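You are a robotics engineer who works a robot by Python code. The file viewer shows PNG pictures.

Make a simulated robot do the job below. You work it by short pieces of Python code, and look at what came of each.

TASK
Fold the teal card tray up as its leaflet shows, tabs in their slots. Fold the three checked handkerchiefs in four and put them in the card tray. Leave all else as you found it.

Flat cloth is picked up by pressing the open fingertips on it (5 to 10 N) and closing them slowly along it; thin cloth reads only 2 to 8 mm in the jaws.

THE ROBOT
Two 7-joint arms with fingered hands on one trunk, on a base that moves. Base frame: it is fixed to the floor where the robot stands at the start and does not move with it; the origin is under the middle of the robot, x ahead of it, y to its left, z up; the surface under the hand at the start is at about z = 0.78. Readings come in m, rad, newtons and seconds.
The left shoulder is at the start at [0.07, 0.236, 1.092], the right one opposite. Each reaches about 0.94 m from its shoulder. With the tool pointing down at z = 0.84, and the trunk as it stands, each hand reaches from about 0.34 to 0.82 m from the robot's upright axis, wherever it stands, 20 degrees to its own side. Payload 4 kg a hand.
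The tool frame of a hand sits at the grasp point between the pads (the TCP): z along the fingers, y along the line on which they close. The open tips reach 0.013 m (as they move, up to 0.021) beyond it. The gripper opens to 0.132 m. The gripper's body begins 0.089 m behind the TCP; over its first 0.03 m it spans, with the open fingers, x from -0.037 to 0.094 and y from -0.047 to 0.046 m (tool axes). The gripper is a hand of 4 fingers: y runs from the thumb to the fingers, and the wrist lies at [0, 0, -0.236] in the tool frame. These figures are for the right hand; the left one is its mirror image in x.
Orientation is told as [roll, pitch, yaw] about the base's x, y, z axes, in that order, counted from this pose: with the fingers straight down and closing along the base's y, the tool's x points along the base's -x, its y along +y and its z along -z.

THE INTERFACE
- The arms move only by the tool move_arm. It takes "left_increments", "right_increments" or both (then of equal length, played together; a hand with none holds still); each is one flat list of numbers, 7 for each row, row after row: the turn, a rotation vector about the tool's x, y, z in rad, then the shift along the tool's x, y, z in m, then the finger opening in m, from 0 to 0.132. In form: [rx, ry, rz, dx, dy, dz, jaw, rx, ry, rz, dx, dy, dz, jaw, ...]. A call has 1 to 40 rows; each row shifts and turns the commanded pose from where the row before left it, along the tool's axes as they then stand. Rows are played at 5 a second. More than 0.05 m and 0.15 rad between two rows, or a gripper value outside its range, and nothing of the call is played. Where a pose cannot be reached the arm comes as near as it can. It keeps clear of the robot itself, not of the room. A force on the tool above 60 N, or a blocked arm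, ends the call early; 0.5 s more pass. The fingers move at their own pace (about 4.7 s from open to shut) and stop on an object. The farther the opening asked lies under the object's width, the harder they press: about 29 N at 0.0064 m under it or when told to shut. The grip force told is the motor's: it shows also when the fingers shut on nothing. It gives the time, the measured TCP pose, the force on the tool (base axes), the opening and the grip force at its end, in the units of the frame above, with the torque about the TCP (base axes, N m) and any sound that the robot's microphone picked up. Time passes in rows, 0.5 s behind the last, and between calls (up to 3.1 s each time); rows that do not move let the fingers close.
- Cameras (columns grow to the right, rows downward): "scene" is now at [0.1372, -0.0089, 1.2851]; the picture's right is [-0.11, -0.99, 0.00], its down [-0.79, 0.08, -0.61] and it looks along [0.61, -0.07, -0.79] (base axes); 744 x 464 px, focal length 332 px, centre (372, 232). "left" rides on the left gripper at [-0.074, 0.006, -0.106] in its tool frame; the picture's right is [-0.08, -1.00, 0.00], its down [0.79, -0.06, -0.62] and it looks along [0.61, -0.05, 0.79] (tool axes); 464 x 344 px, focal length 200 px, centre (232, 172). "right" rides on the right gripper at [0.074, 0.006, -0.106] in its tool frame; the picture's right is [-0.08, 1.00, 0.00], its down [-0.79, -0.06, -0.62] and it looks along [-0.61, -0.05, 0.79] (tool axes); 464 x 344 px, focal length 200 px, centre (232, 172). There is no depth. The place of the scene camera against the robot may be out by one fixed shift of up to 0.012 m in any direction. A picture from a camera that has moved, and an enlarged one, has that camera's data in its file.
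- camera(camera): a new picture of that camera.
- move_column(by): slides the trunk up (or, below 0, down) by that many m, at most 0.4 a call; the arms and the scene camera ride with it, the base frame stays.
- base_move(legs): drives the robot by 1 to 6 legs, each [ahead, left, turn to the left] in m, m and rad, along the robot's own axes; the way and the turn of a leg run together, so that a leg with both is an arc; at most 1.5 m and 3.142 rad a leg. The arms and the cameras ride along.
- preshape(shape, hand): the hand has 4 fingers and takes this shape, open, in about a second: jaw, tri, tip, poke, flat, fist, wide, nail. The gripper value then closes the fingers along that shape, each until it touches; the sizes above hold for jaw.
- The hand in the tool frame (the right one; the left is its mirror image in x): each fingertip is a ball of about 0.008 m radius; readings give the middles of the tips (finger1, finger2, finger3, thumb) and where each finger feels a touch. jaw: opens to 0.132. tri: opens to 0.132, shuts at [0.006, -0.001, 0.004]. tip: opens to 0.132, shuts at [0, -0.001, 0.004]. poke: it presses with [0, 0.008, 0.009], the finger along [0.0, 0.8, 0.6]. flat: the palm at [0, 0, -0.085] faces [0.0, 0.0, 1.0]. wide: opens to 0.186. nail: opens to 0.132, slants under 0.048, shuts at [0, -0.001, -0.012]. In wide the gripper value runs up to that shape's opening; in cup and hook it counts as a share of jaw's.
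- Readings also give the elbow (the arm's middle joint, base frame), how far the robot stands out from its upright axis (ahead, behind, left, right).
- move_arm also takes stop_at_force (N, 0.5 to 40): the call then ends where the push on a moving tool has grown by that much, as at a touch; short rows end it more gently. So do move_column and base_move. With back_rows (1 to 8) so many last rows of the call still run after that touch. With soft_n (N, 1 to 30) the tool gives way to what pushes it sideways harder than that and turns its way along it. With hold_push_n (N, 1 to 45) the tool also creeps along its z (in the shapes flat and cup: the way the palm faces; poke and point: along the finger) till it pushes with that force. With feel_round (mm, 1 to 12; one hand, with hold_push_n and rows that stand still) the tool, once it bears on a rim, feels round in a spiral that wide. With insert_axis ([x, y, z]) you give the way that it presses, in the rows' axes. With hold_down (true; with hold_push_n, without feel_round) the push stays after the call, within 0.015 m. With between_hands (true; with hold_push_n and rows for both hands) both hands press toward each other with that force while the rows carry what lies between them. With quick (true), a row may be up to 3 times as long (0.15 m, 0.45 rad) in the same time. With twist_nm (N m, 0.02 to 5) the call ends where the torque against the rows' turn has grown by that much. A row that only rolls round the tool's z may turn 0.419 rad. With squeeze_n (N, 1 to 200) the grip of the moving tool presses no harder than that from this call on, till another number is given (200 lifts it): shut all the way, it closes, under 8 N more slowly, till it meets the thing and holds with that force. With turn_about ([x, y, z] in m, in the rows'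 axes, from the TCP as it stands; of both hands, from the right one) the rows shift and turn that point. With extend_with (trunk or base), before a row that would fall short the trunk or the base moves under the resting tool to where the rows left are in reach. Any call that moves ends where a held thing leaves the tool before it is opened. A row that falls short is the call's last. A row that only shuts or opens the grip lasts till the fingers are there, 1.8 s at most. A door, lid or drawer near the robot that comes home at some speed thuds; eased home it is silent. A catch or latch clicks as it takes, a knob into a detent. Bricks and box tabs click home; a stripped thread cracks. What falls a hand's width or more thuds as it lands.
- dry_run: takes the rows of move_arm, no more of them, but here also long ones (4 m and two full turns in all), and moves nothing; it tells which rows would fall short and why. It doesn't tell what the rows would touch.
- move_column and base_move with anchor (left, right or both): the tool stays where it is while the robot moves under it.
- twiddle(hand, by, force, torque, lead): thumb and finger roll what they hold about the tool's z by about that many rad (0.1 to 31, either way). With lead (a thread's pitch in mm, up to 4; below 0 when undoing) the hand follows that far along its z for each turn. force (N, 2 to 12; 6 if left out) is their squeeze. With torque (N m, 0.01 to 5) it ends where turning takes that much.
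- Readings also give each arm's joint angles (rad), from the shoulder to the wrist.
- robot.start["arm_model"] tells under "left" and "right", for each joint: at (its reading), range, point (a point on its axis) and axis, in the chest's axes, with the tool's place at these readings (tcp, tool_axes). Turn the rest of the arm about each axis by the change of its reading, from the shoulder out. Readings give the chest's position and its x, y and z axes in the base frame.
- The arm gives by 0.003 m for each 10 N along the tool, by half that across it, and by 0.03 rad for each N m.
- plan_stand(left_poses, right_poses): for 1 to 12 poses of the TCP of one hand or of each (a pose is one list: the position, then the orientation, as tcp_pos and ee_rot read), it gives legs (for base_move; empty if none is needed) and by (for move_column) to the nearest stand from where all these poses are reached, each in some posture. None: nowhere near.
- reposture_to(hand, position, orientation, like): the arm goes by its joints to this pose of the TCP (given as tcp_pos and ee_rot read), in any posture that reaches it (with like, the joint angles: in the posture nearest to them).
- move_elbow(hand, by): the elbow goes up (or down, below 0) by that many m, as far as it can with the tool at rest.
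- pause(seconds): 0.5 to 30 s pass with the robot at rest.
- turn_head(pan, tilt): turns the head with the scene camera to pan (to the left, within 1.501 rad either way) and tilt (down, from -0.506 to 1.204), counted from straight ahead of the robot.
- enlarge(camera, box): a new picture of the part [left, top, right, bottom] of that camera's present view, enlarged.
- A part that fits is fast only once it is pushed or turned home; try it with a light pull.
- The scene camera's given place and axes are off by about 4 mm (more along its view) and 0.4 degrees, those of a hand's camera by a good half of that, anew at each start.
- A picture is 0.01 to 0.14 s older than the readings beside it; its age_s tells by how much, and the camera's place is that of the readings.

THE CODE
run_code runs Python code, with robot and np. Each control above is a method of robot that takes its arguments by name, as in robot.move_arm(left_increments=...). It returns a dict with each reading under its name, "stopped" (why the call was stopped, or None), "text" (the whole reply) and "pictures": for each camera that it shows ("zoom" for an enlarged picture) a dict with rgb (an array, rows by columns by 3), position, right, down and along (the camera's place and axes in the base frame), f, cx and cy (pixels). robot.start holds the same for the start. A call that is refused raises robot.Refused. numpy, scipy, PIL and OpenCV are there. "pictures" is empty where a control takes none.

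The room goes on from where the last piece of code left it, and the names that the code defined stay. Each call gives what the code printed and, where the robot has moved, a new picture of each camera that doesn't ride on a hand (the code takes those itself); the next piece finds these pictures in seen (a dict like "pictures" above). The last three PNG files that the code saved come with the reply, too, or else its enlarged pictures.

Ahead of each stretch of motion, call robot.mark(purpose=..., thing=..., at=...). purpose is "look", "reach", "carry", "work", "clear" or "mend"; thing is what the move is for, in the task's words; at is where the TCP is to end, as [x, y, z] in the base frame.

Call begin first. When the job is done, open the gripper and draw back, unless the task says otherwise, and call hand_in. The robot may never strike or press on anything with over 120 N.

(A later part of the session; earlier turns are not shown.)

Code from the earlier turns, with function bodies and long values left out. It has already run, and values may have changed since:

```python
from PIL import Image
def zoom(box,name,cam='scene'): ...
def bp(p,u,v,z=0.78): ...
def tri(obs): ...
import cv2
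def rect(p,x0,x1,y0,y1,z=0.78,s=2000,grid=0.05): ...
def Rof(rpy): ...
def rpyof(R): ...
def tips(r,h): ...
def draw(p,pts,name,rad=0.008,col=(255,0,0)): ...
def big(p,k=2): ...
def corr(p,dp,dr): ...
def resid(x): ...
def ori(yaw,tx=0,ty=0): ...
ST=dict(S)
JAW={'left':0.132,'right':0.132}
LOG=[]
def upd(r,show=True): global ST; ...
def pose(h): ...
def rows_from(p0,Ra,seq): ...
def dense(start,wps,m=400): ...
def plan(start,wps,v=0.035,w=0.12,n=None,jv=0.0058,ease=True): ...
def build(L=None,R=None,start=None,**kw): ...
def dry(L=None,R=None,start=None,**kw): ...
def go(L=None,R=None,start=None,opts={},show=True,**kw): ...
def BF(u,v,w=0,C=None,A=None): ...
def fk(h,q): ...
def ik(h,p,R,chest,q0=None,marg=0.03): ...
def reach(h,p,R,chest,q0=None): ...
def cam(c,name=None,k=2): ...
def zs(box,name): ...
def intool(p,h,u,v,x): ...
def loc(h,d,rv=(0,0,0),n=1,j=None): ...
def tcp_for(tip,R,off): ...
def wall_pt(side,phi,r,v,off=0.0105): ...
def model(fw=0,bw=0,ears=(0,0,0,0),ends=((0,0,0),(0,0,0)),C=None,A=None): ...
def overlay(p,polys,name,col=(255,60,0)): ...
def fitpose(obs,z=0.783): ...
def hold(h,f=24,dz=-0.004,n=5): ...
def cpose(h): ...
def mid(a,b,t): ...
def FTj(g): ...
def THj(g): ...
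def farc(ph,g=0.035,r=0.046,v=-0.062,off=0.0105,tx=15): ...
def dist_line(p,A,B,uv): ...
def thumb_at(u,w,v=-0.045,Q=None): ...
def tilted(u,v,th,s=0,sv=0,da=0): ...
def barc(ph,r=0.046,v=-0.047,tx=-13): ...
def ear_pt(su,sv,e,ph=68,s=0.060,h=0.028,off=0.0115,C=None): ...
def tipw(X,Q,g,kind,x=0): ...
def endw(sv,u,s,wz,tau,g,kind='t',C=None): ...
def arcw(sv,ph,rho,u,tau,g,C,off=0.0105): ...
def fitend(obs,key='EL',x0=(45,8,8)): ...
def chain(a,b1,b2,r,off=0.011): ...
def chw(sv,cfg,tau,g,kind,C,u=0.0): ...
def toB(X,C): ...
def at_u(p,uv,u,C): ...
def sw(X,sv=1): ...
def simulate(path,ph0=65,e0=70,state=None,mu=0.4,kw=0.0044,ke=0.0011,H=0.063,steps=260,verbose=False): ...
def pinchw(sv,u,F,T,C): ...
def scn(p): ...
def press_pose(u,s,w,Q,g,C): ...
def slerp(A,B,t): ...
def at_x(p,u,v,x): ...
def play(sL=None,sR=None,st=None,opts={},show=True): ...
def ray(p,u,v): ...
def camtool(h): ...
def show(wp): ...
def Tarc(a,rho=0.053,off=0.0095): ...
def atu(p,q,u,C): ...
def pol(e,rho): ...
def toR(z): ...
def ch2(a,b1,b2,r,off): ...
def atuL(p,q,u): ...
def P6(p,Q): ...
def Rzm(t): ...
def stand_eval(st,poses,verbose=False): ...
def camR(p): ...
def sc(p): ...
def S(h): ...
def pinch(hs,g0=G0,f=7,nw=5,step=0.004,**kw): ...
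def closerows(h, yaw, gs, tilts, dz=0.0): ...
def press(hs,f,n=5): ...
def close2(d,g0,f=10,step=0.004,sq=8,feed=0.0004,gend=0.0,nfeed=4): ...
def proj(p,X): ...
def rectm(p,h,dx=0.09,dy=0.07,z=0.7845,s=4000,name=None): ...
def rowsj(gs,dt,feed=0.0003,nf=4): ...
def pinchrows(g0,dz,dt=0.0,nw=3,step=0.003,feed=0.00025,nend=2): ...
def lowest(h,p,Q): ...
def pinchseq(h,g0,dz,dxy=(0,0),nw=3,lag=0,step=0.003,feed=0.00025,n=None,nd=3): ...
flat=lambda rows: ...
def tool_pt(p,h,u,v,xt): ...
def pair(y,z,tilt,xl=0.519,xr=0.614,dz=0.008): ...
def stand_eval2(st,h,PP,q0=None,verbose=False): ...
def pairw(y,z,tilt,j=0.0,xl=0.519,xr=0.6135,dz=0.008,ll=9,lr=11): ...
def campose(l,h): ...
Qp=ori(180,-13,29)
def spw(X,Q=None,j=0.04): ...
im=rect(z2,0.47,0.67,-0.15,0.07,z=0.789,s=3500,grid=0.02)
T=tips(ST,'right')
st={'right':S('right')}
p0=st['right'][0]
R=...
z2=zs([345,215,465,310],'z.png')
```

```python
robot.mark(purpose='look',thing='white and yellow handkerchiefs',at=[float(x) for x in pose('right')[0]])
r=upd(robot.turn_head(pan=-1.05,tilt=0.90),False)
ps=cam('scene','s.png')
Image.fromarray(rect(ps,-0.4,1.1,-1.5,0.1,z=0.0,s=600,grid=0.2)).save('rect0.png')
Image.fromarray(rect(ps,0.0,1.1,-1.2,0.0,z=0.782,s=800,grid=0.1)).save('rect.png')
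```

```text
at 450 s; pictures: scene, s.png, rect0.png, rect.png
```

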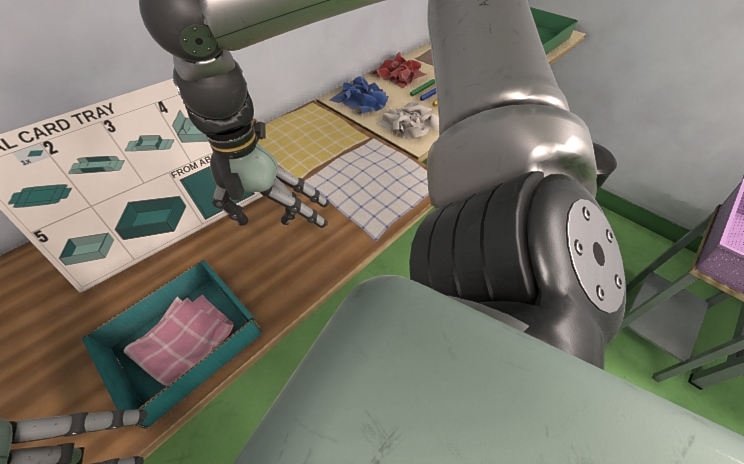

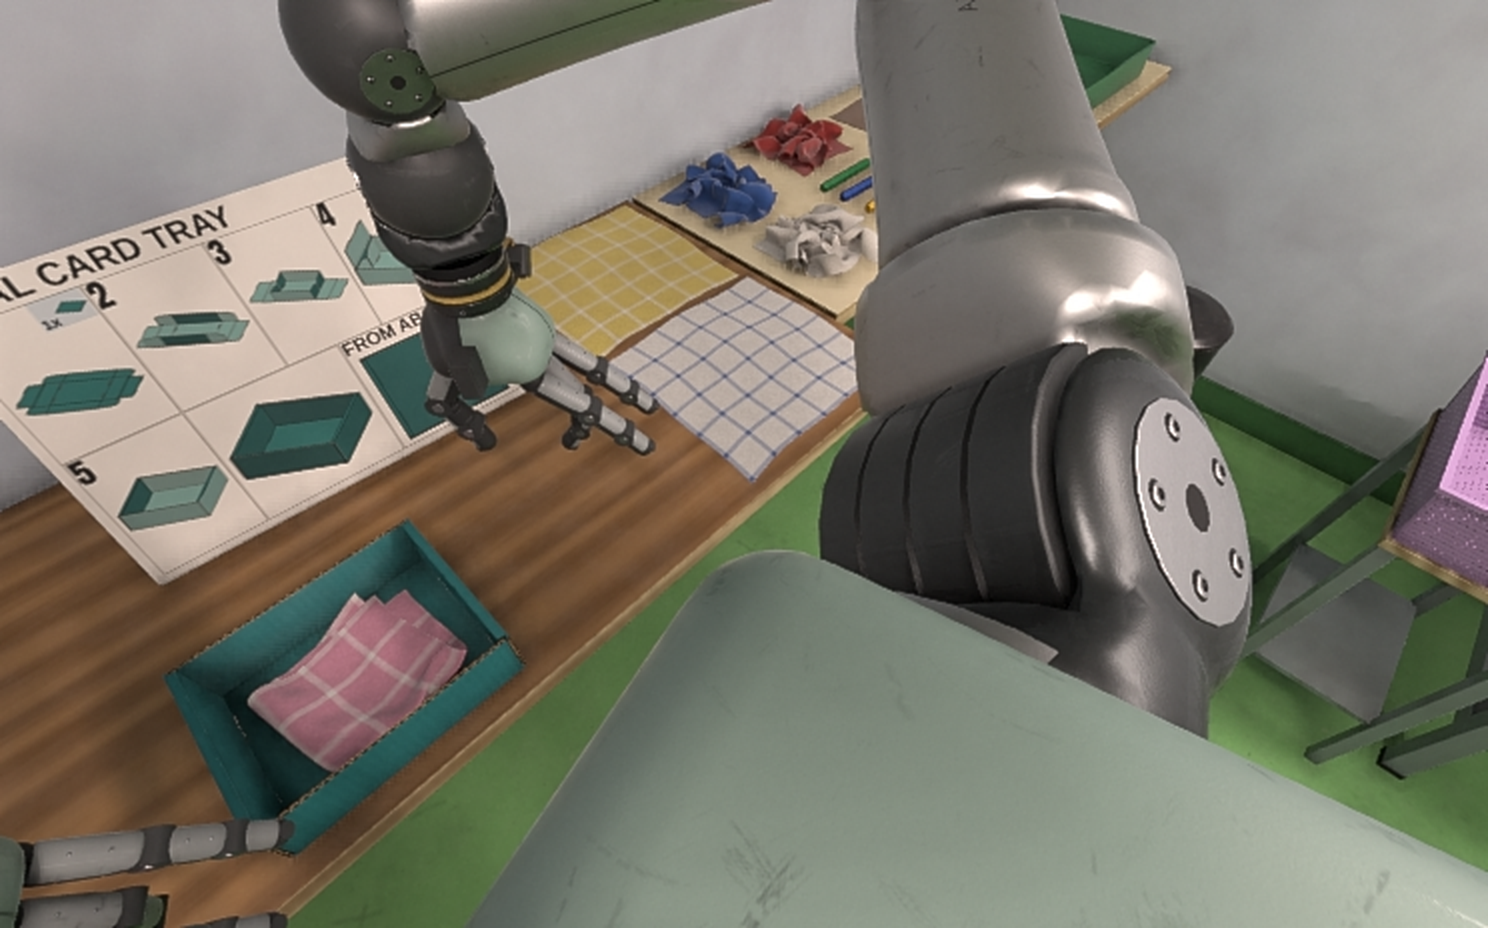

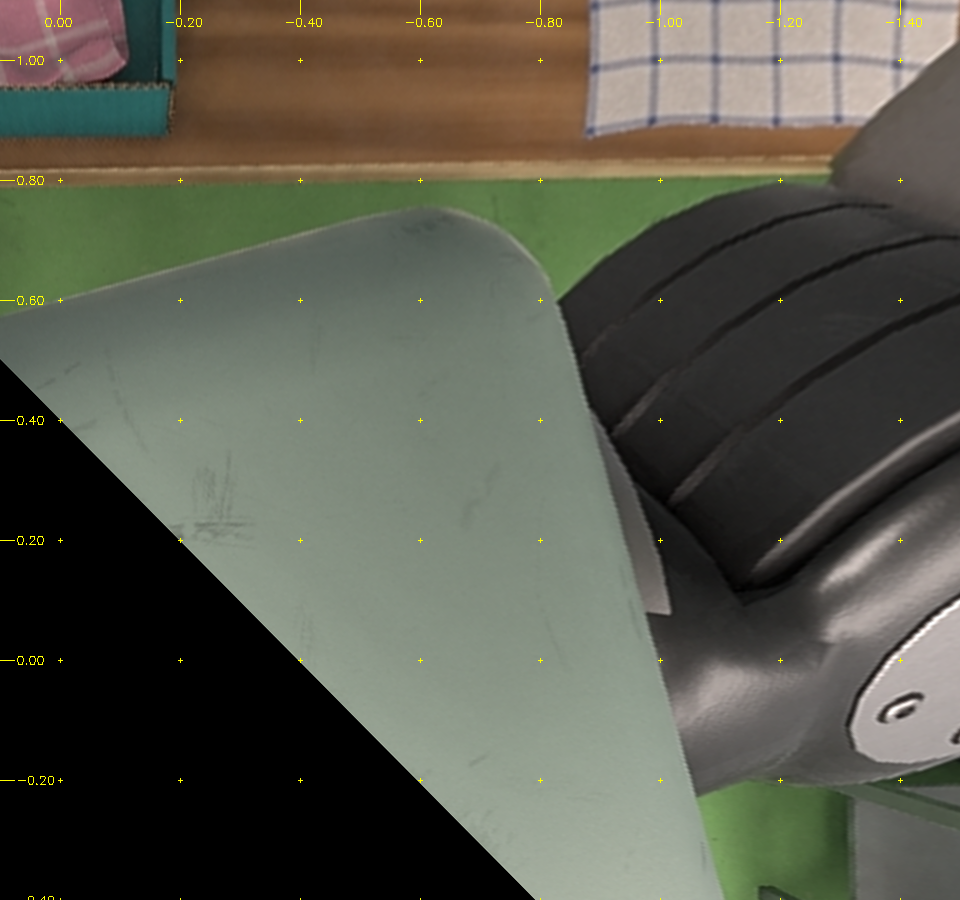

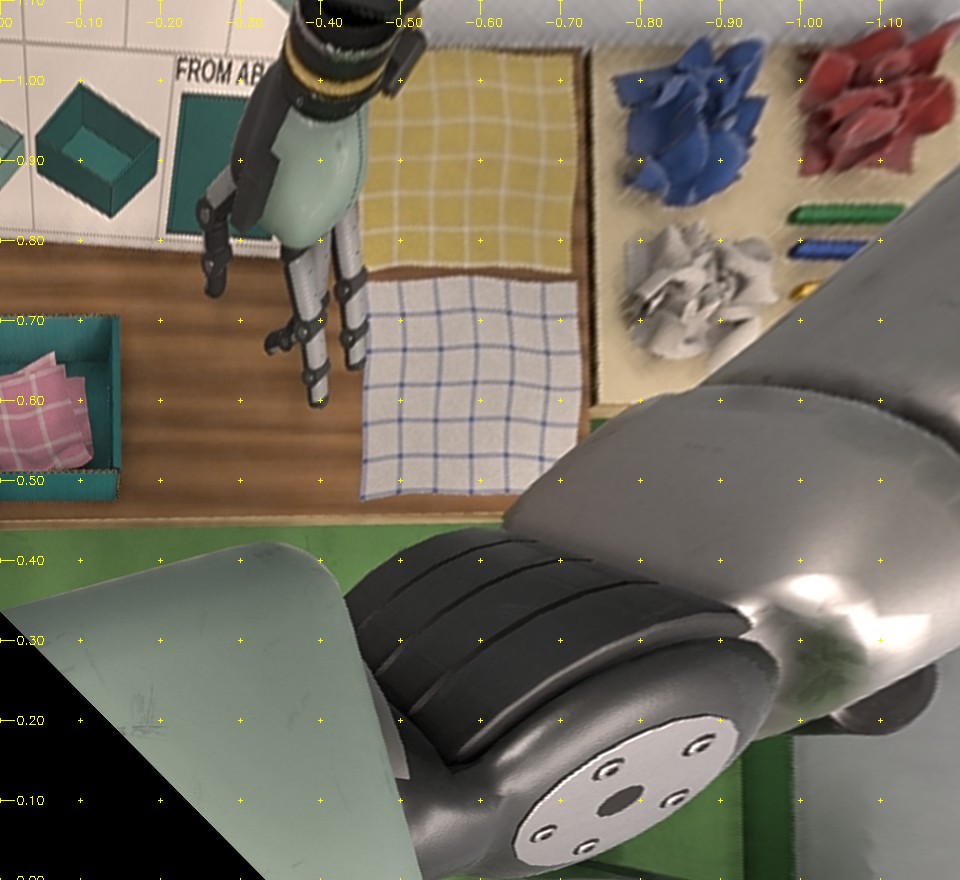

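```python
for nm,uv in [('foot1',(1310,757)),('foot2',(1400,775)),('skirt',(1200,405)),('skirt2',(1395,500))]: print(nm,bp(ps,*uv,0.0).round(2))
l427=[l for l in LOG if abs(l['time']-426.7)<0.05][0]
q=campose(l427,'right')
for nm,uv in [('legA',(627,266)),('legB',(640,220)),('lampfoot',(521,410)),('stool',(633,330))]: print(nm,bp(q,*uv,0.0).round(2))
for zz in (0.6,0.75,0.9): print('rack top',zz,bp(ps,1385,545,zz).round(2),bp(ps,1440,412,zz).round(2))
pr=cam('right','r.png'); pl=cam('left','l.png')
Image.fromarray(rect(pr,-0.5,0.6,-1.5,0.2,z=0.0,s=600,grid=0.2)).save('rect0.png')
print(ST['stands out'])
```

```text
foot1 [-0.39 -1.17  0.  ]
foot2 [-0.52 -1.26 -0.  ]
skirt [ 0.15 -1.99  0.  ]
skirt2 [-0.34 -2.    0.  ]
legA [-0.36 -1.15  0.  ]
legB [-0.14 -1.14  0.  ]
lampfoot [-1.26 -0.74  0.  ]
stool [-0.8  -1.31  0.  ]
rack top 0.6 [-0.13 -1.09  0.6 ] [-0.13 -1.44  0.6 ]
rack top 0.75 [-0.07 -0.91  0.75] [-0.07 -1.19  0.75]
rack top 0.9 [-0.02 -0.72  0.9 ] [-0.02 -0.94  0.9 ]
[0.51, 0.29, 0.42, 0.6]
at 450 s; pictures: r.png, l.png, rect0.png
```

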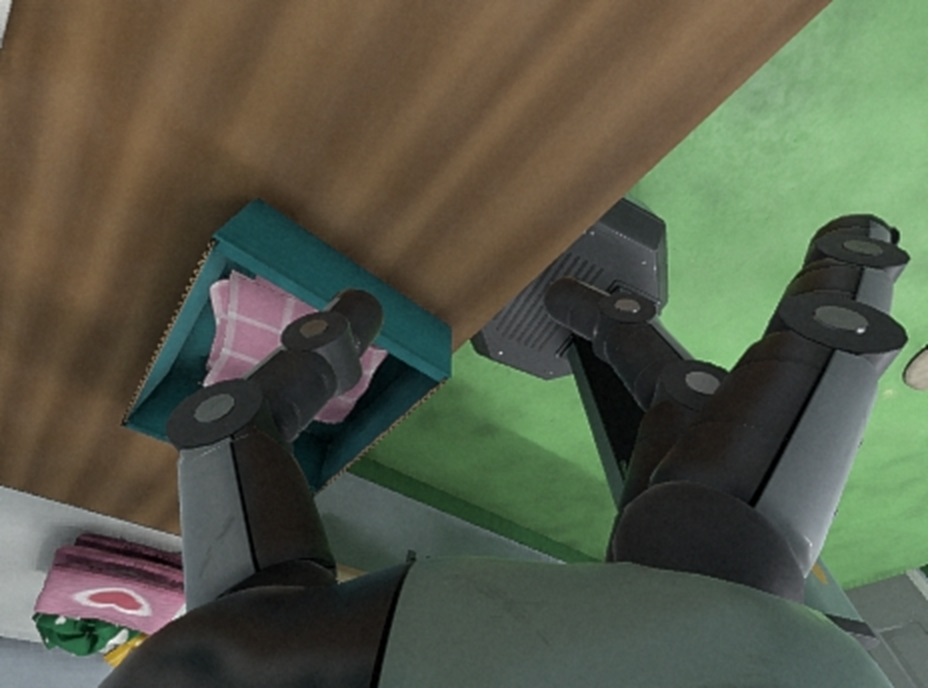

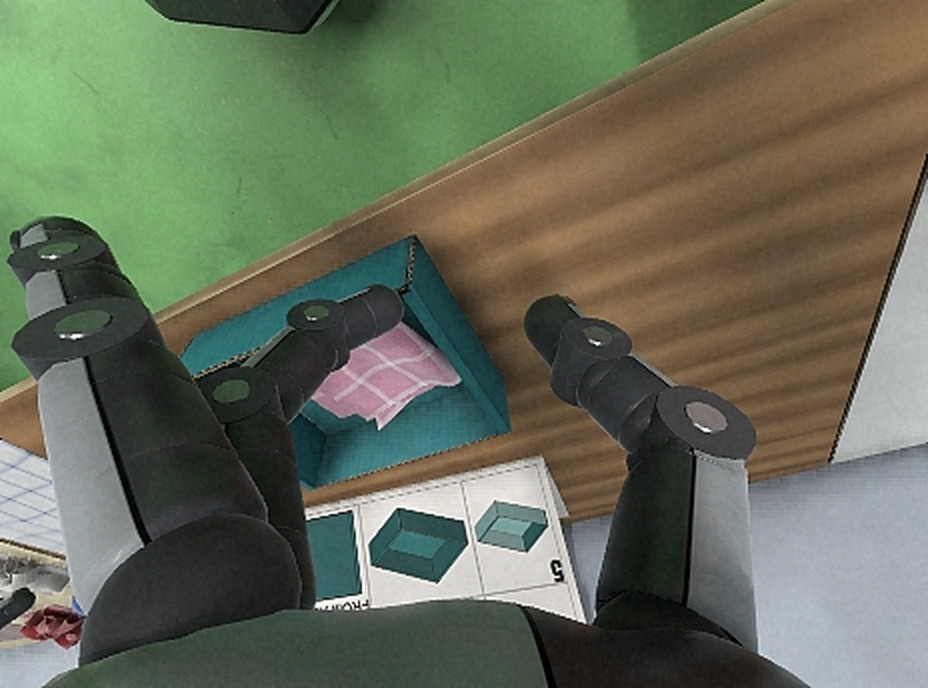

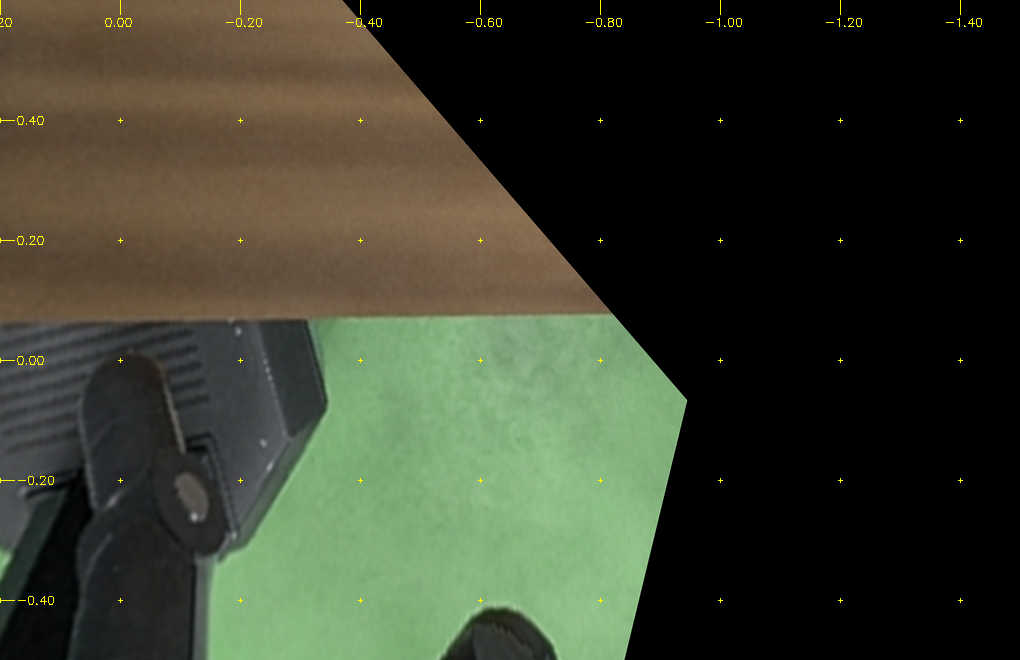

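```python
robot.mark(purpose='reach',thing='white handkerchief',at=[0.62,-0.478,0.80])
x0,y0,th=ST['robot x, y, heading']; dx,dy=0.05-x0,-0.655-y0
r=upd(robot.base_move(legs=[[dx*np.cos(th)+dy*np.sin(th),-dx*np.sin(th)+dy*np.cos(th),0.0]])); print(ST['robot x, y, heading'])
r=upd(robot.turn_head(pan=-0.106,tilt=0.908),False)
ps=cam('scene','s.png')
```

```text
t=453.5 stop=None
 l p=[ 0.4404 -0.4769  0.9492] rpy=[ -2.9   5.5 150.5] F=[0.3, -0.5, 0.3] gap=0.0393 gf=0.0
 r p=[ 0.5619 -0.8478  0.9585] rpy=[ -0.1  -0.2 135.4] F=[-0.3, 0.0, -0.3] gap=0.0545 gf=0.1
[0.0547, -0.6565, 0.265]
at 455 s; pictures: scene, s.png
```

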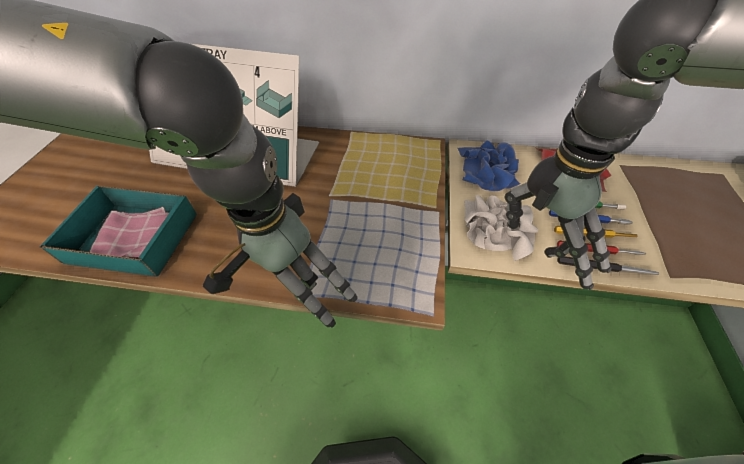

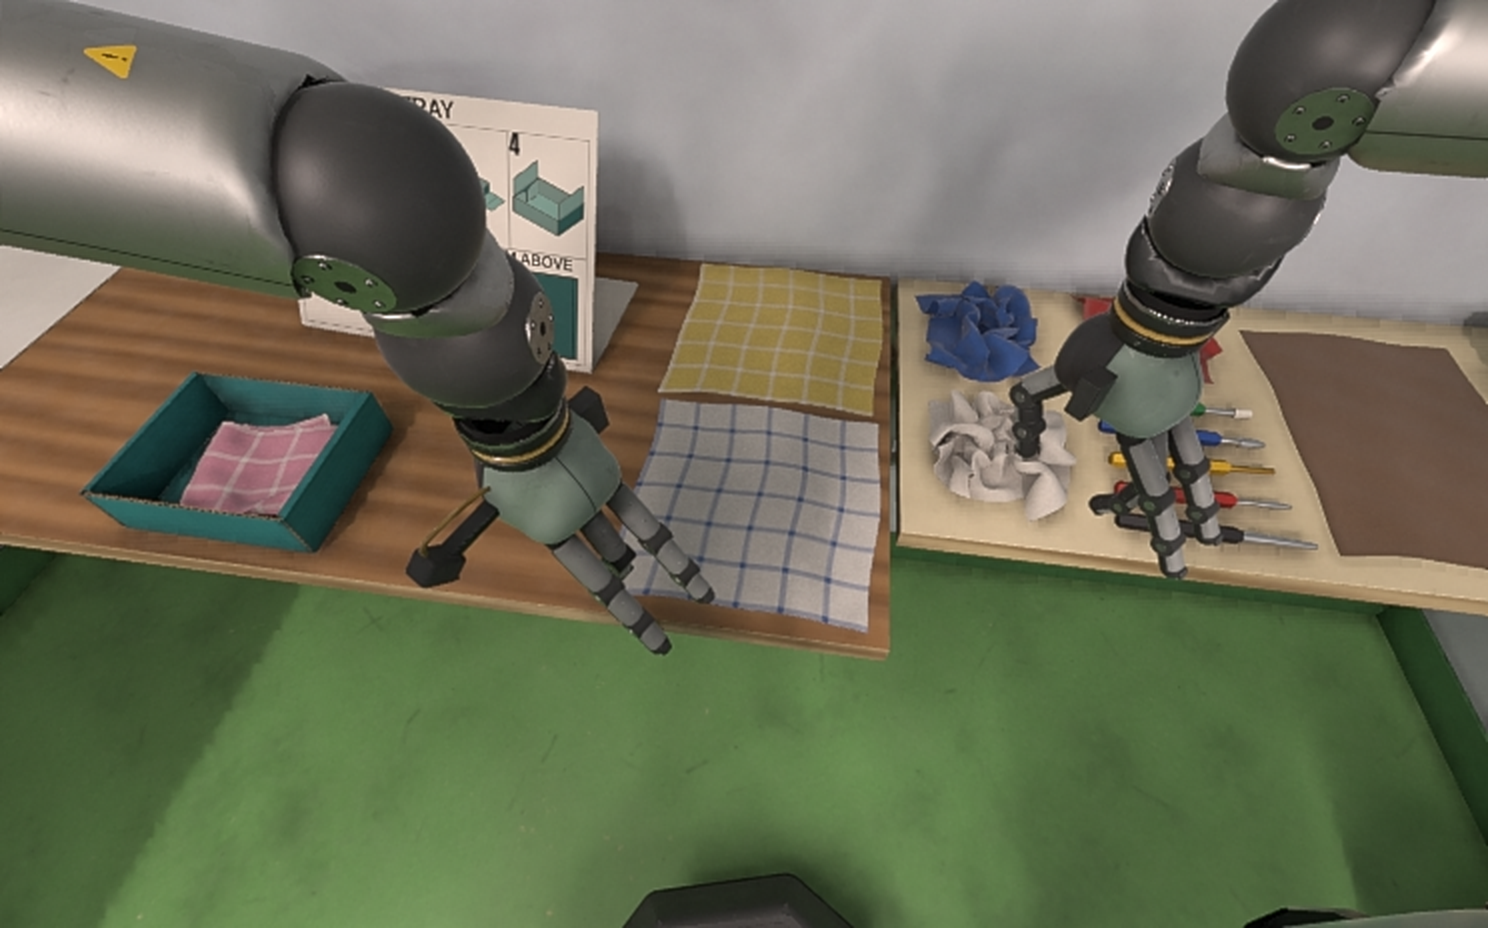

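```python
z=zs([295,185,455,325],'z.png'); zy=zs([320,120,460,215],'zy.png')
a=rect(z,0.44,0.79,-0.76,-0.42,z=0.784,s=2500,grid=0.02)
b=rect(zy,0.72,1.07,-0.76,-0.42,z=0.784,s=2500,grid=0.02)
Image.fromarray(np.hstack([a,b])).save('rect.png')
foot=bp(ps,592,371,0.782); print('leaflet foot',foot.round(3),'stand back',bp(ps,639,283,0.782).round(3))
o,d=ray(ps,598,112); print('top corner',(o+d*((foot[1]-0.005)-o[1])/d[1]).round(3))
for uv in [(85,492),(282,520),(197,374),(373,393)]: print(bp(ps,*uv,0.848).round(4))
```

```text
leaflet foot [ 0.785 -0.351  0.782] stand back [ 0.973 -0.365  0.782]
top corner [ 0.946 -0.356  1.036]
[0.4763 0.0657 0.848 ]
[ 0.4763 -0.1467  0.848 ]
[0.645  0.0645 0.848 ]
[ 0.6484 -0.1499  0.848 ]
at 455 s; pictures: z.png, zy.png, rect.png
```

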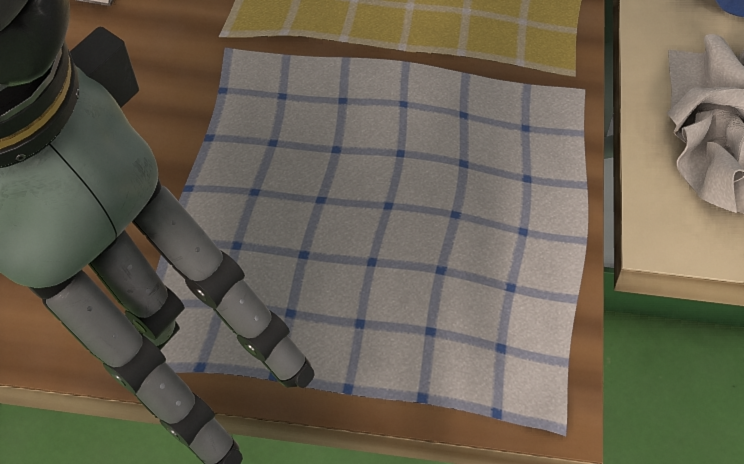

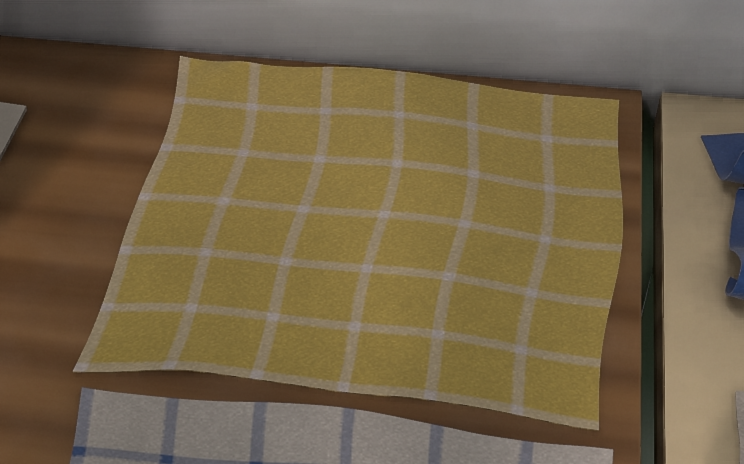

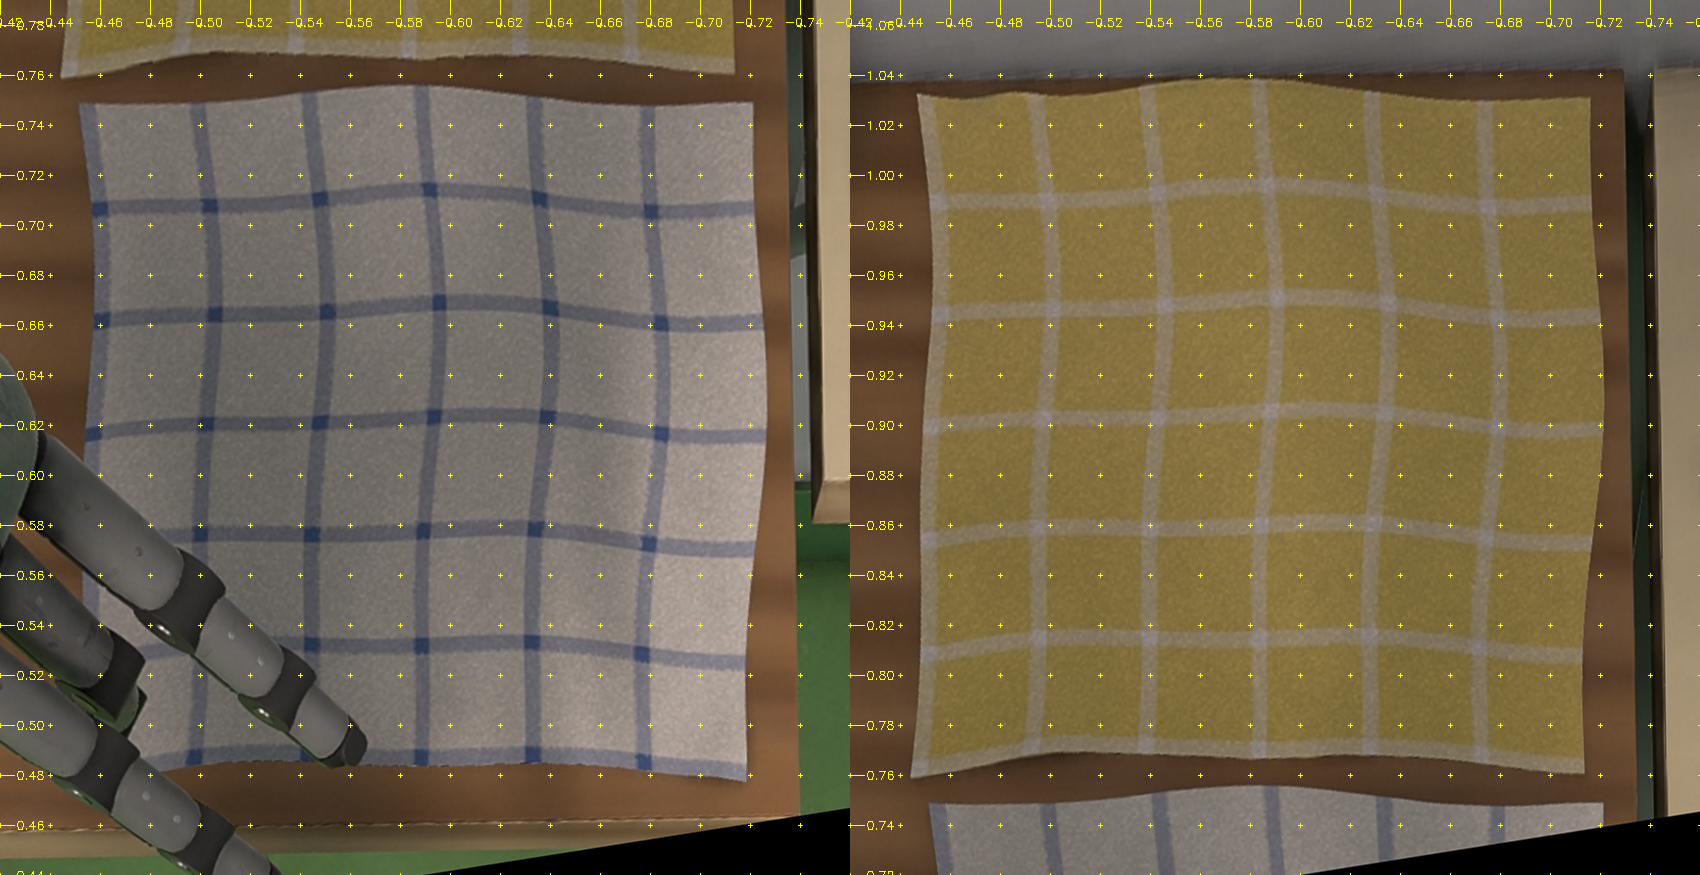

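```python
st={h:S(h) for h in('left','right')}
QL1,QR1=ori(90,-0.3,0),ori(90,0.3,0)
tL=np.array([0.617,-0.480,0.803]); tR=np.array([0.614,-0.701,0.8035])
L=[(np.array([0.57,-0.48,0.885]),ori(108,1,0),0.052),(tL+[-0.004,0,0.025],QL1,0.056),(tL,QL1,0.056)]
R=[(np.array([0.60,-0.735,0.90]),ori(104,0,0),0.056),(tR+[-0.001,-0.002,0.028],QR1,0.056),(tR,QR1,0.056)]
d=dry(L,R,start=st,v=0.03)
if 'every row' in d['text']:
    robot.mark(purpose='reach',thing='white handkerchief',at=[0.617,-0.480,0.797])
    r=go(L,R,start=st,v=0.03)
    pl=cam('left','l.png'); pr=cam('right','r.png')
    Image.fromarray(np.hstack([rectm(pl,'left',0.15,0.07,s=3000),rectm(pr,'right',0.15,0.07,s=3000)])).save('rect.png')
```

```text
12 rows: every row is in reach
left fingertips at the last pose, as now bent (base frame): [[0.515, -0.456, 0.815], [0.589, -0.479, 0.798], [0.514, -0.502, 0.816], [0.646, -0.479, 0.799]]
right fingertips at the last pose, as now bent (base frame): [[0.511, -0.723, 0.815], [0.579, -0.7, 0.798], [0.512, -0.677, 0.815], [0.651, -0.7, 0.8]]
t=458.5 stop=None
 l p=[ 0.6179 -0.4786  0.8028] rpy=[ 0.4  0.1 90. ] F=[0.2, -0.4, 0.4] gap=0.0548 gf=0.0
 r p=[ 0.6141 -0.7004  0.8035] rpy=[-0.4  0.1 90.1] F=[-0.2, 0.1, -0.3] gap=0.0545 gf=0.1
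  | left joints allow a turn about the tool's z of: [2.618, -3.84]
  | right joints allow a turn about the tool's z of: [3.142, -2.967]
at 459 s; pictures: scene, l.png, r.png, rect.png
```

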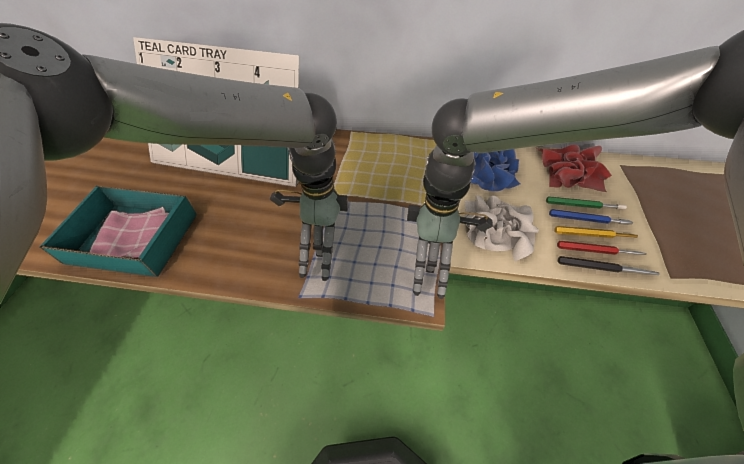

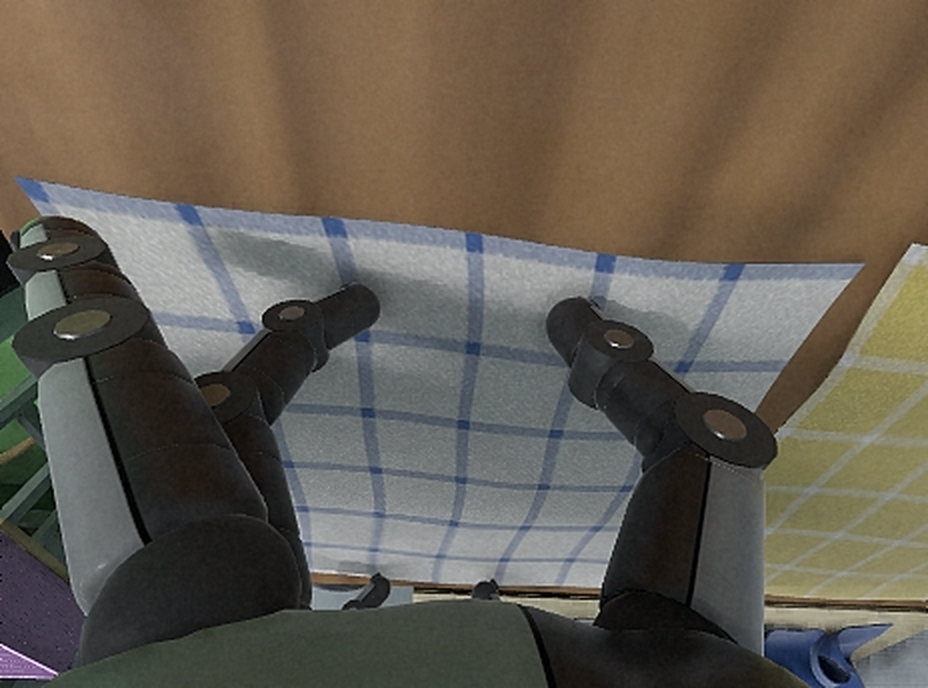

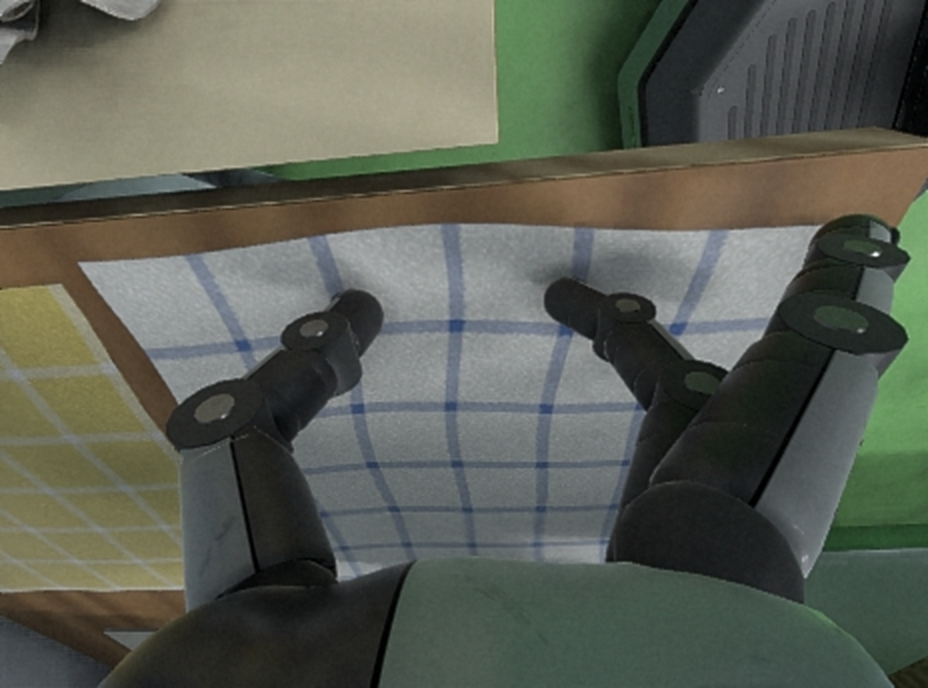

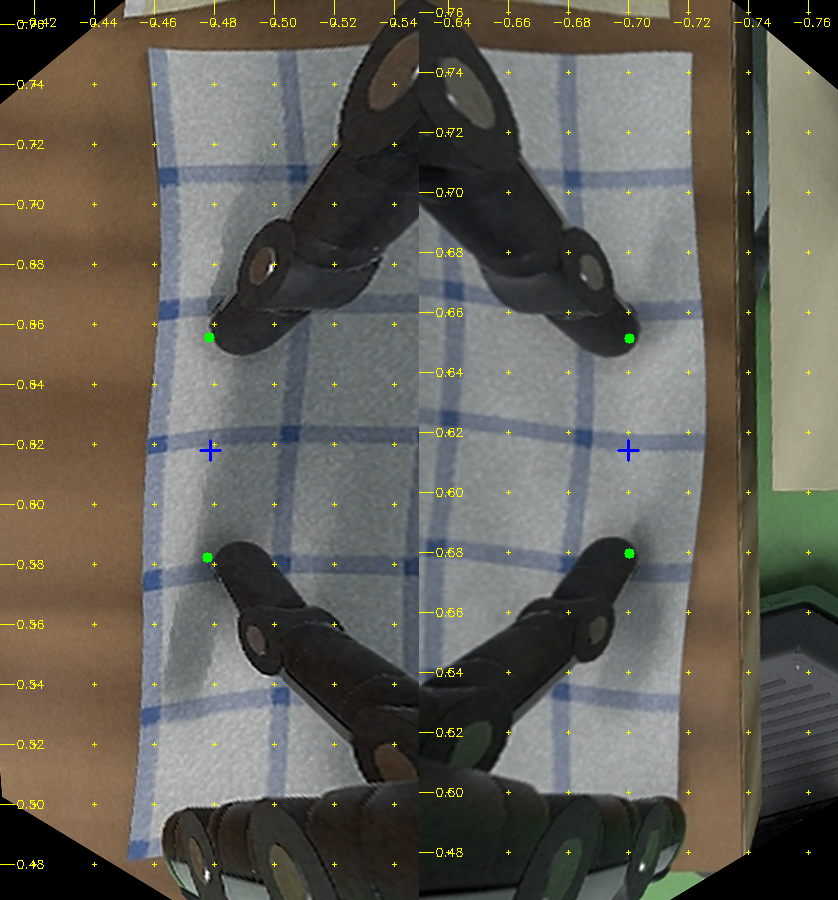

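```python
rL=pinchseq('left',0.056,0.005,(0.0,-0.003),feed=0.0003); rR=pinchseq('right',0.056,0.005,(-0.001,0.0),feed=0.0003)
robot.mark(purpose='work',thing='white handkerchief',at=[0.618,-0.481,0.796])
r=upd(robot.move_arm(left_increments=flat(rL),right_increments=flat(rR),hold_push_n=13,squeeze_n=8)); JAW['left']=JAW['right']=0.0
for h in('left','right'): print(h,ST[h+'_torque'],ST[h+'_fingertips'])
pl=cam('left','l.png'); pr=cam('right','r.png')
Image.fromarray(np.hstack([rectm(pl,'left',0.15,0.07,s=3000),rectm(pr,'right',0.15,0.07,s=3000)])).save('rect.png')
```

```text
t=462.4 stop=stopped in row 13 (left hand): the held thing left the tool; the commanded pose is now the measured one
 l p=[ 0.6219 -0.4809  0.7958] rpy=[-0.8  0.1 90.1] F=[0.3, -0.2, 2.4] gap=0.0334 gf=0.1
 r p=[ 0.6165 -0.6978  0.7953] rpy=[-1.4 -0.2 90. ] F=[-0.4, 0.1, -0.4] gap=0.0230 gf=8.1
  | left_touch: [-, -, -, [-0.0008, -0.0273, 0.0143]]
  | left joints allow a turn about the tool's z of: [2.618, -3.84]
  | right joints allow a turn about the tool's z of: [3.142, -2.967]
  | stopped in row 13 (left hand): the held thing left the tool; the commanded pose is now the measured one
left [0.05, 0.07, 0.0] [[-0.0228, 0.0991, -0.01], [0.0001, 0.023, 0.0046], [0.0237, 0.1005, -0.0113], [-0.0002, -0.0259, 0.0028]]
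right [-0.02, -0.07, 0.0] [[0.0231, 0.0873, -0.0006], [-0.0002, 0.0116, 0.0023], [-0.0228, 0.087, 0.0005], [-0.0004, -0.0176, 0.0009]]
at 463 s; pictures: scene, l.png, r.png, rect.png
```

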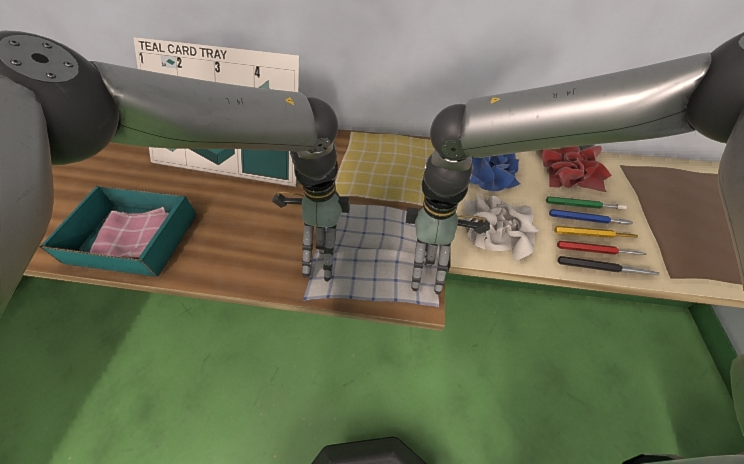

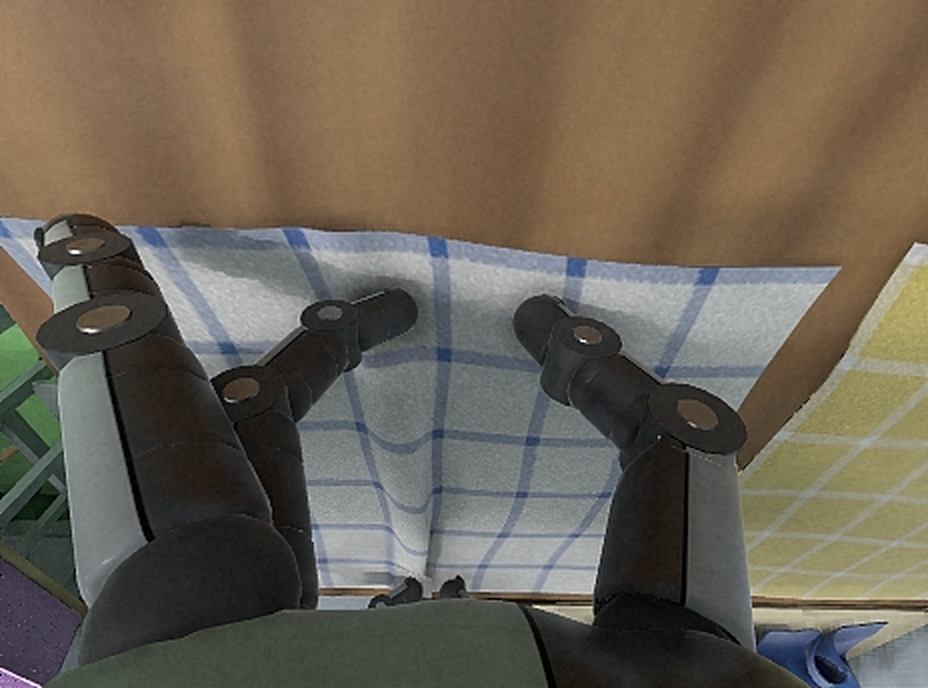

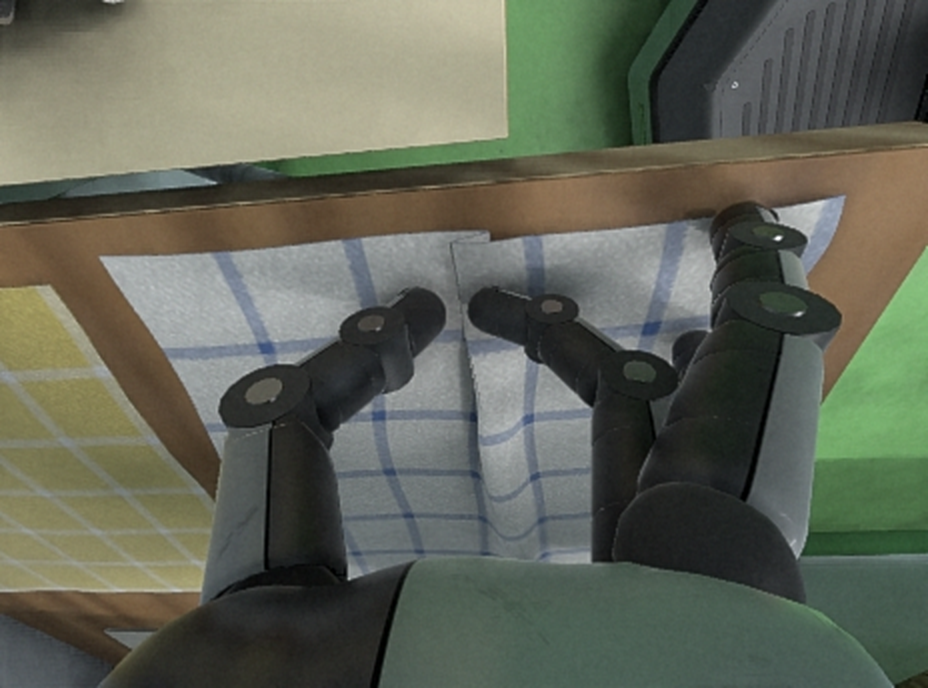

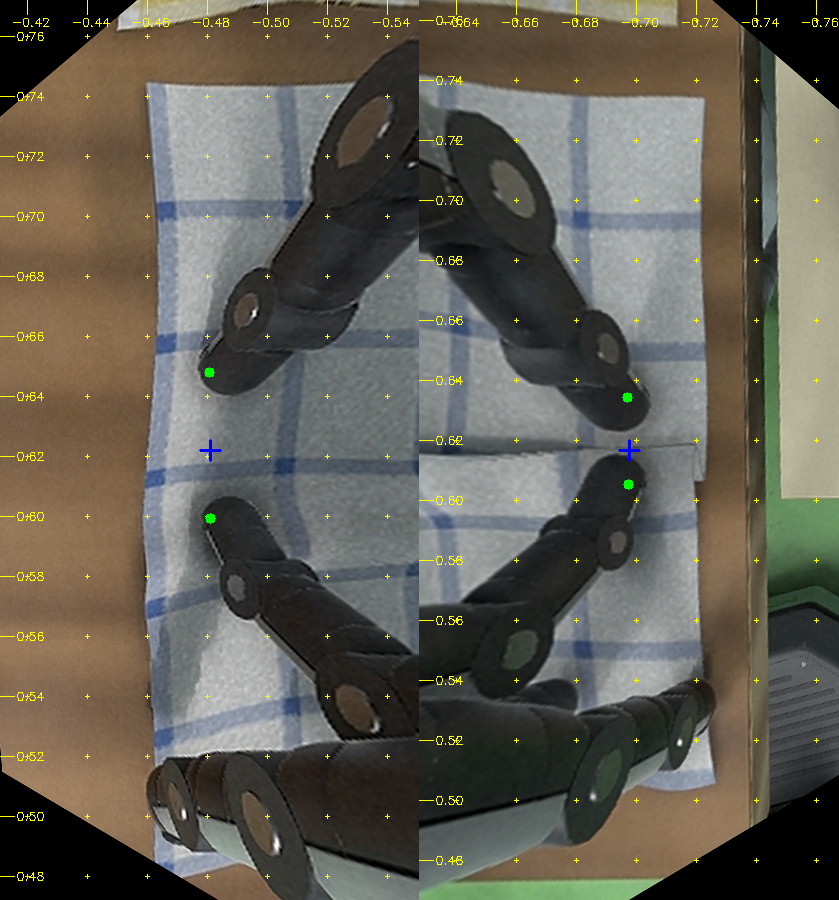

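```python
st={h:S(h) for h in('left','right')}
st['left']=(st['left'][0],st['left'][1],0.036); st['right']=(st['right'][0],st['right'][1],0.026)
robot.mark(purpose='mend',thing='white handkerchief',at=[0.612,-0.483,0.80])
QL1=ori(90,1.2,0); QR1=ori(90,1.2,0)
L=[(st['left'][0]+[0,0,0.008],QL1,0.042),(np.array([0.612,-0.483,0.805]),QL1,0.054),(np.array([0.611,-0.483,0.803]),QL1,0.056)]
R=[(st['right'][0]+[0,0,0.008],QR1,0.032),(np.array([0.613,-0.698,0.808]),QR1,0.046)]
r=go(L,R,start=st,v=0.008)
pl=cam('left','l.png'); pr=cam('right','r.png')
Image.fromarray(np.hstack([rectm(pl,'left',0.15,0.07,s=3000),rectm(pr,'right',0.15,0.07,s=3000)])).save('rect.png')
```

```text
t=464.8 stop=None
 l p=[ 0.6107 -0.4841  0.8033] rpy=[-1.   0.  90.1] F=[0.2, -0.5, 0.5] gap=0.0544 gf=0.1
 r p=[ 0.6132 -0.6986  0.8078] rpy=[-1.3 -0.2 90. ] F=[-0.2, 0.5, -0.3] gap=0.0448 gf=0.1
  | left joints allow a turn about the tool's z of: [2.618, -3.665]
  | right joints allow a turn about the tool's z of: [3.142, -2.967]
at 465 s; pictures: scene, l.png, r.png, rect.png
```

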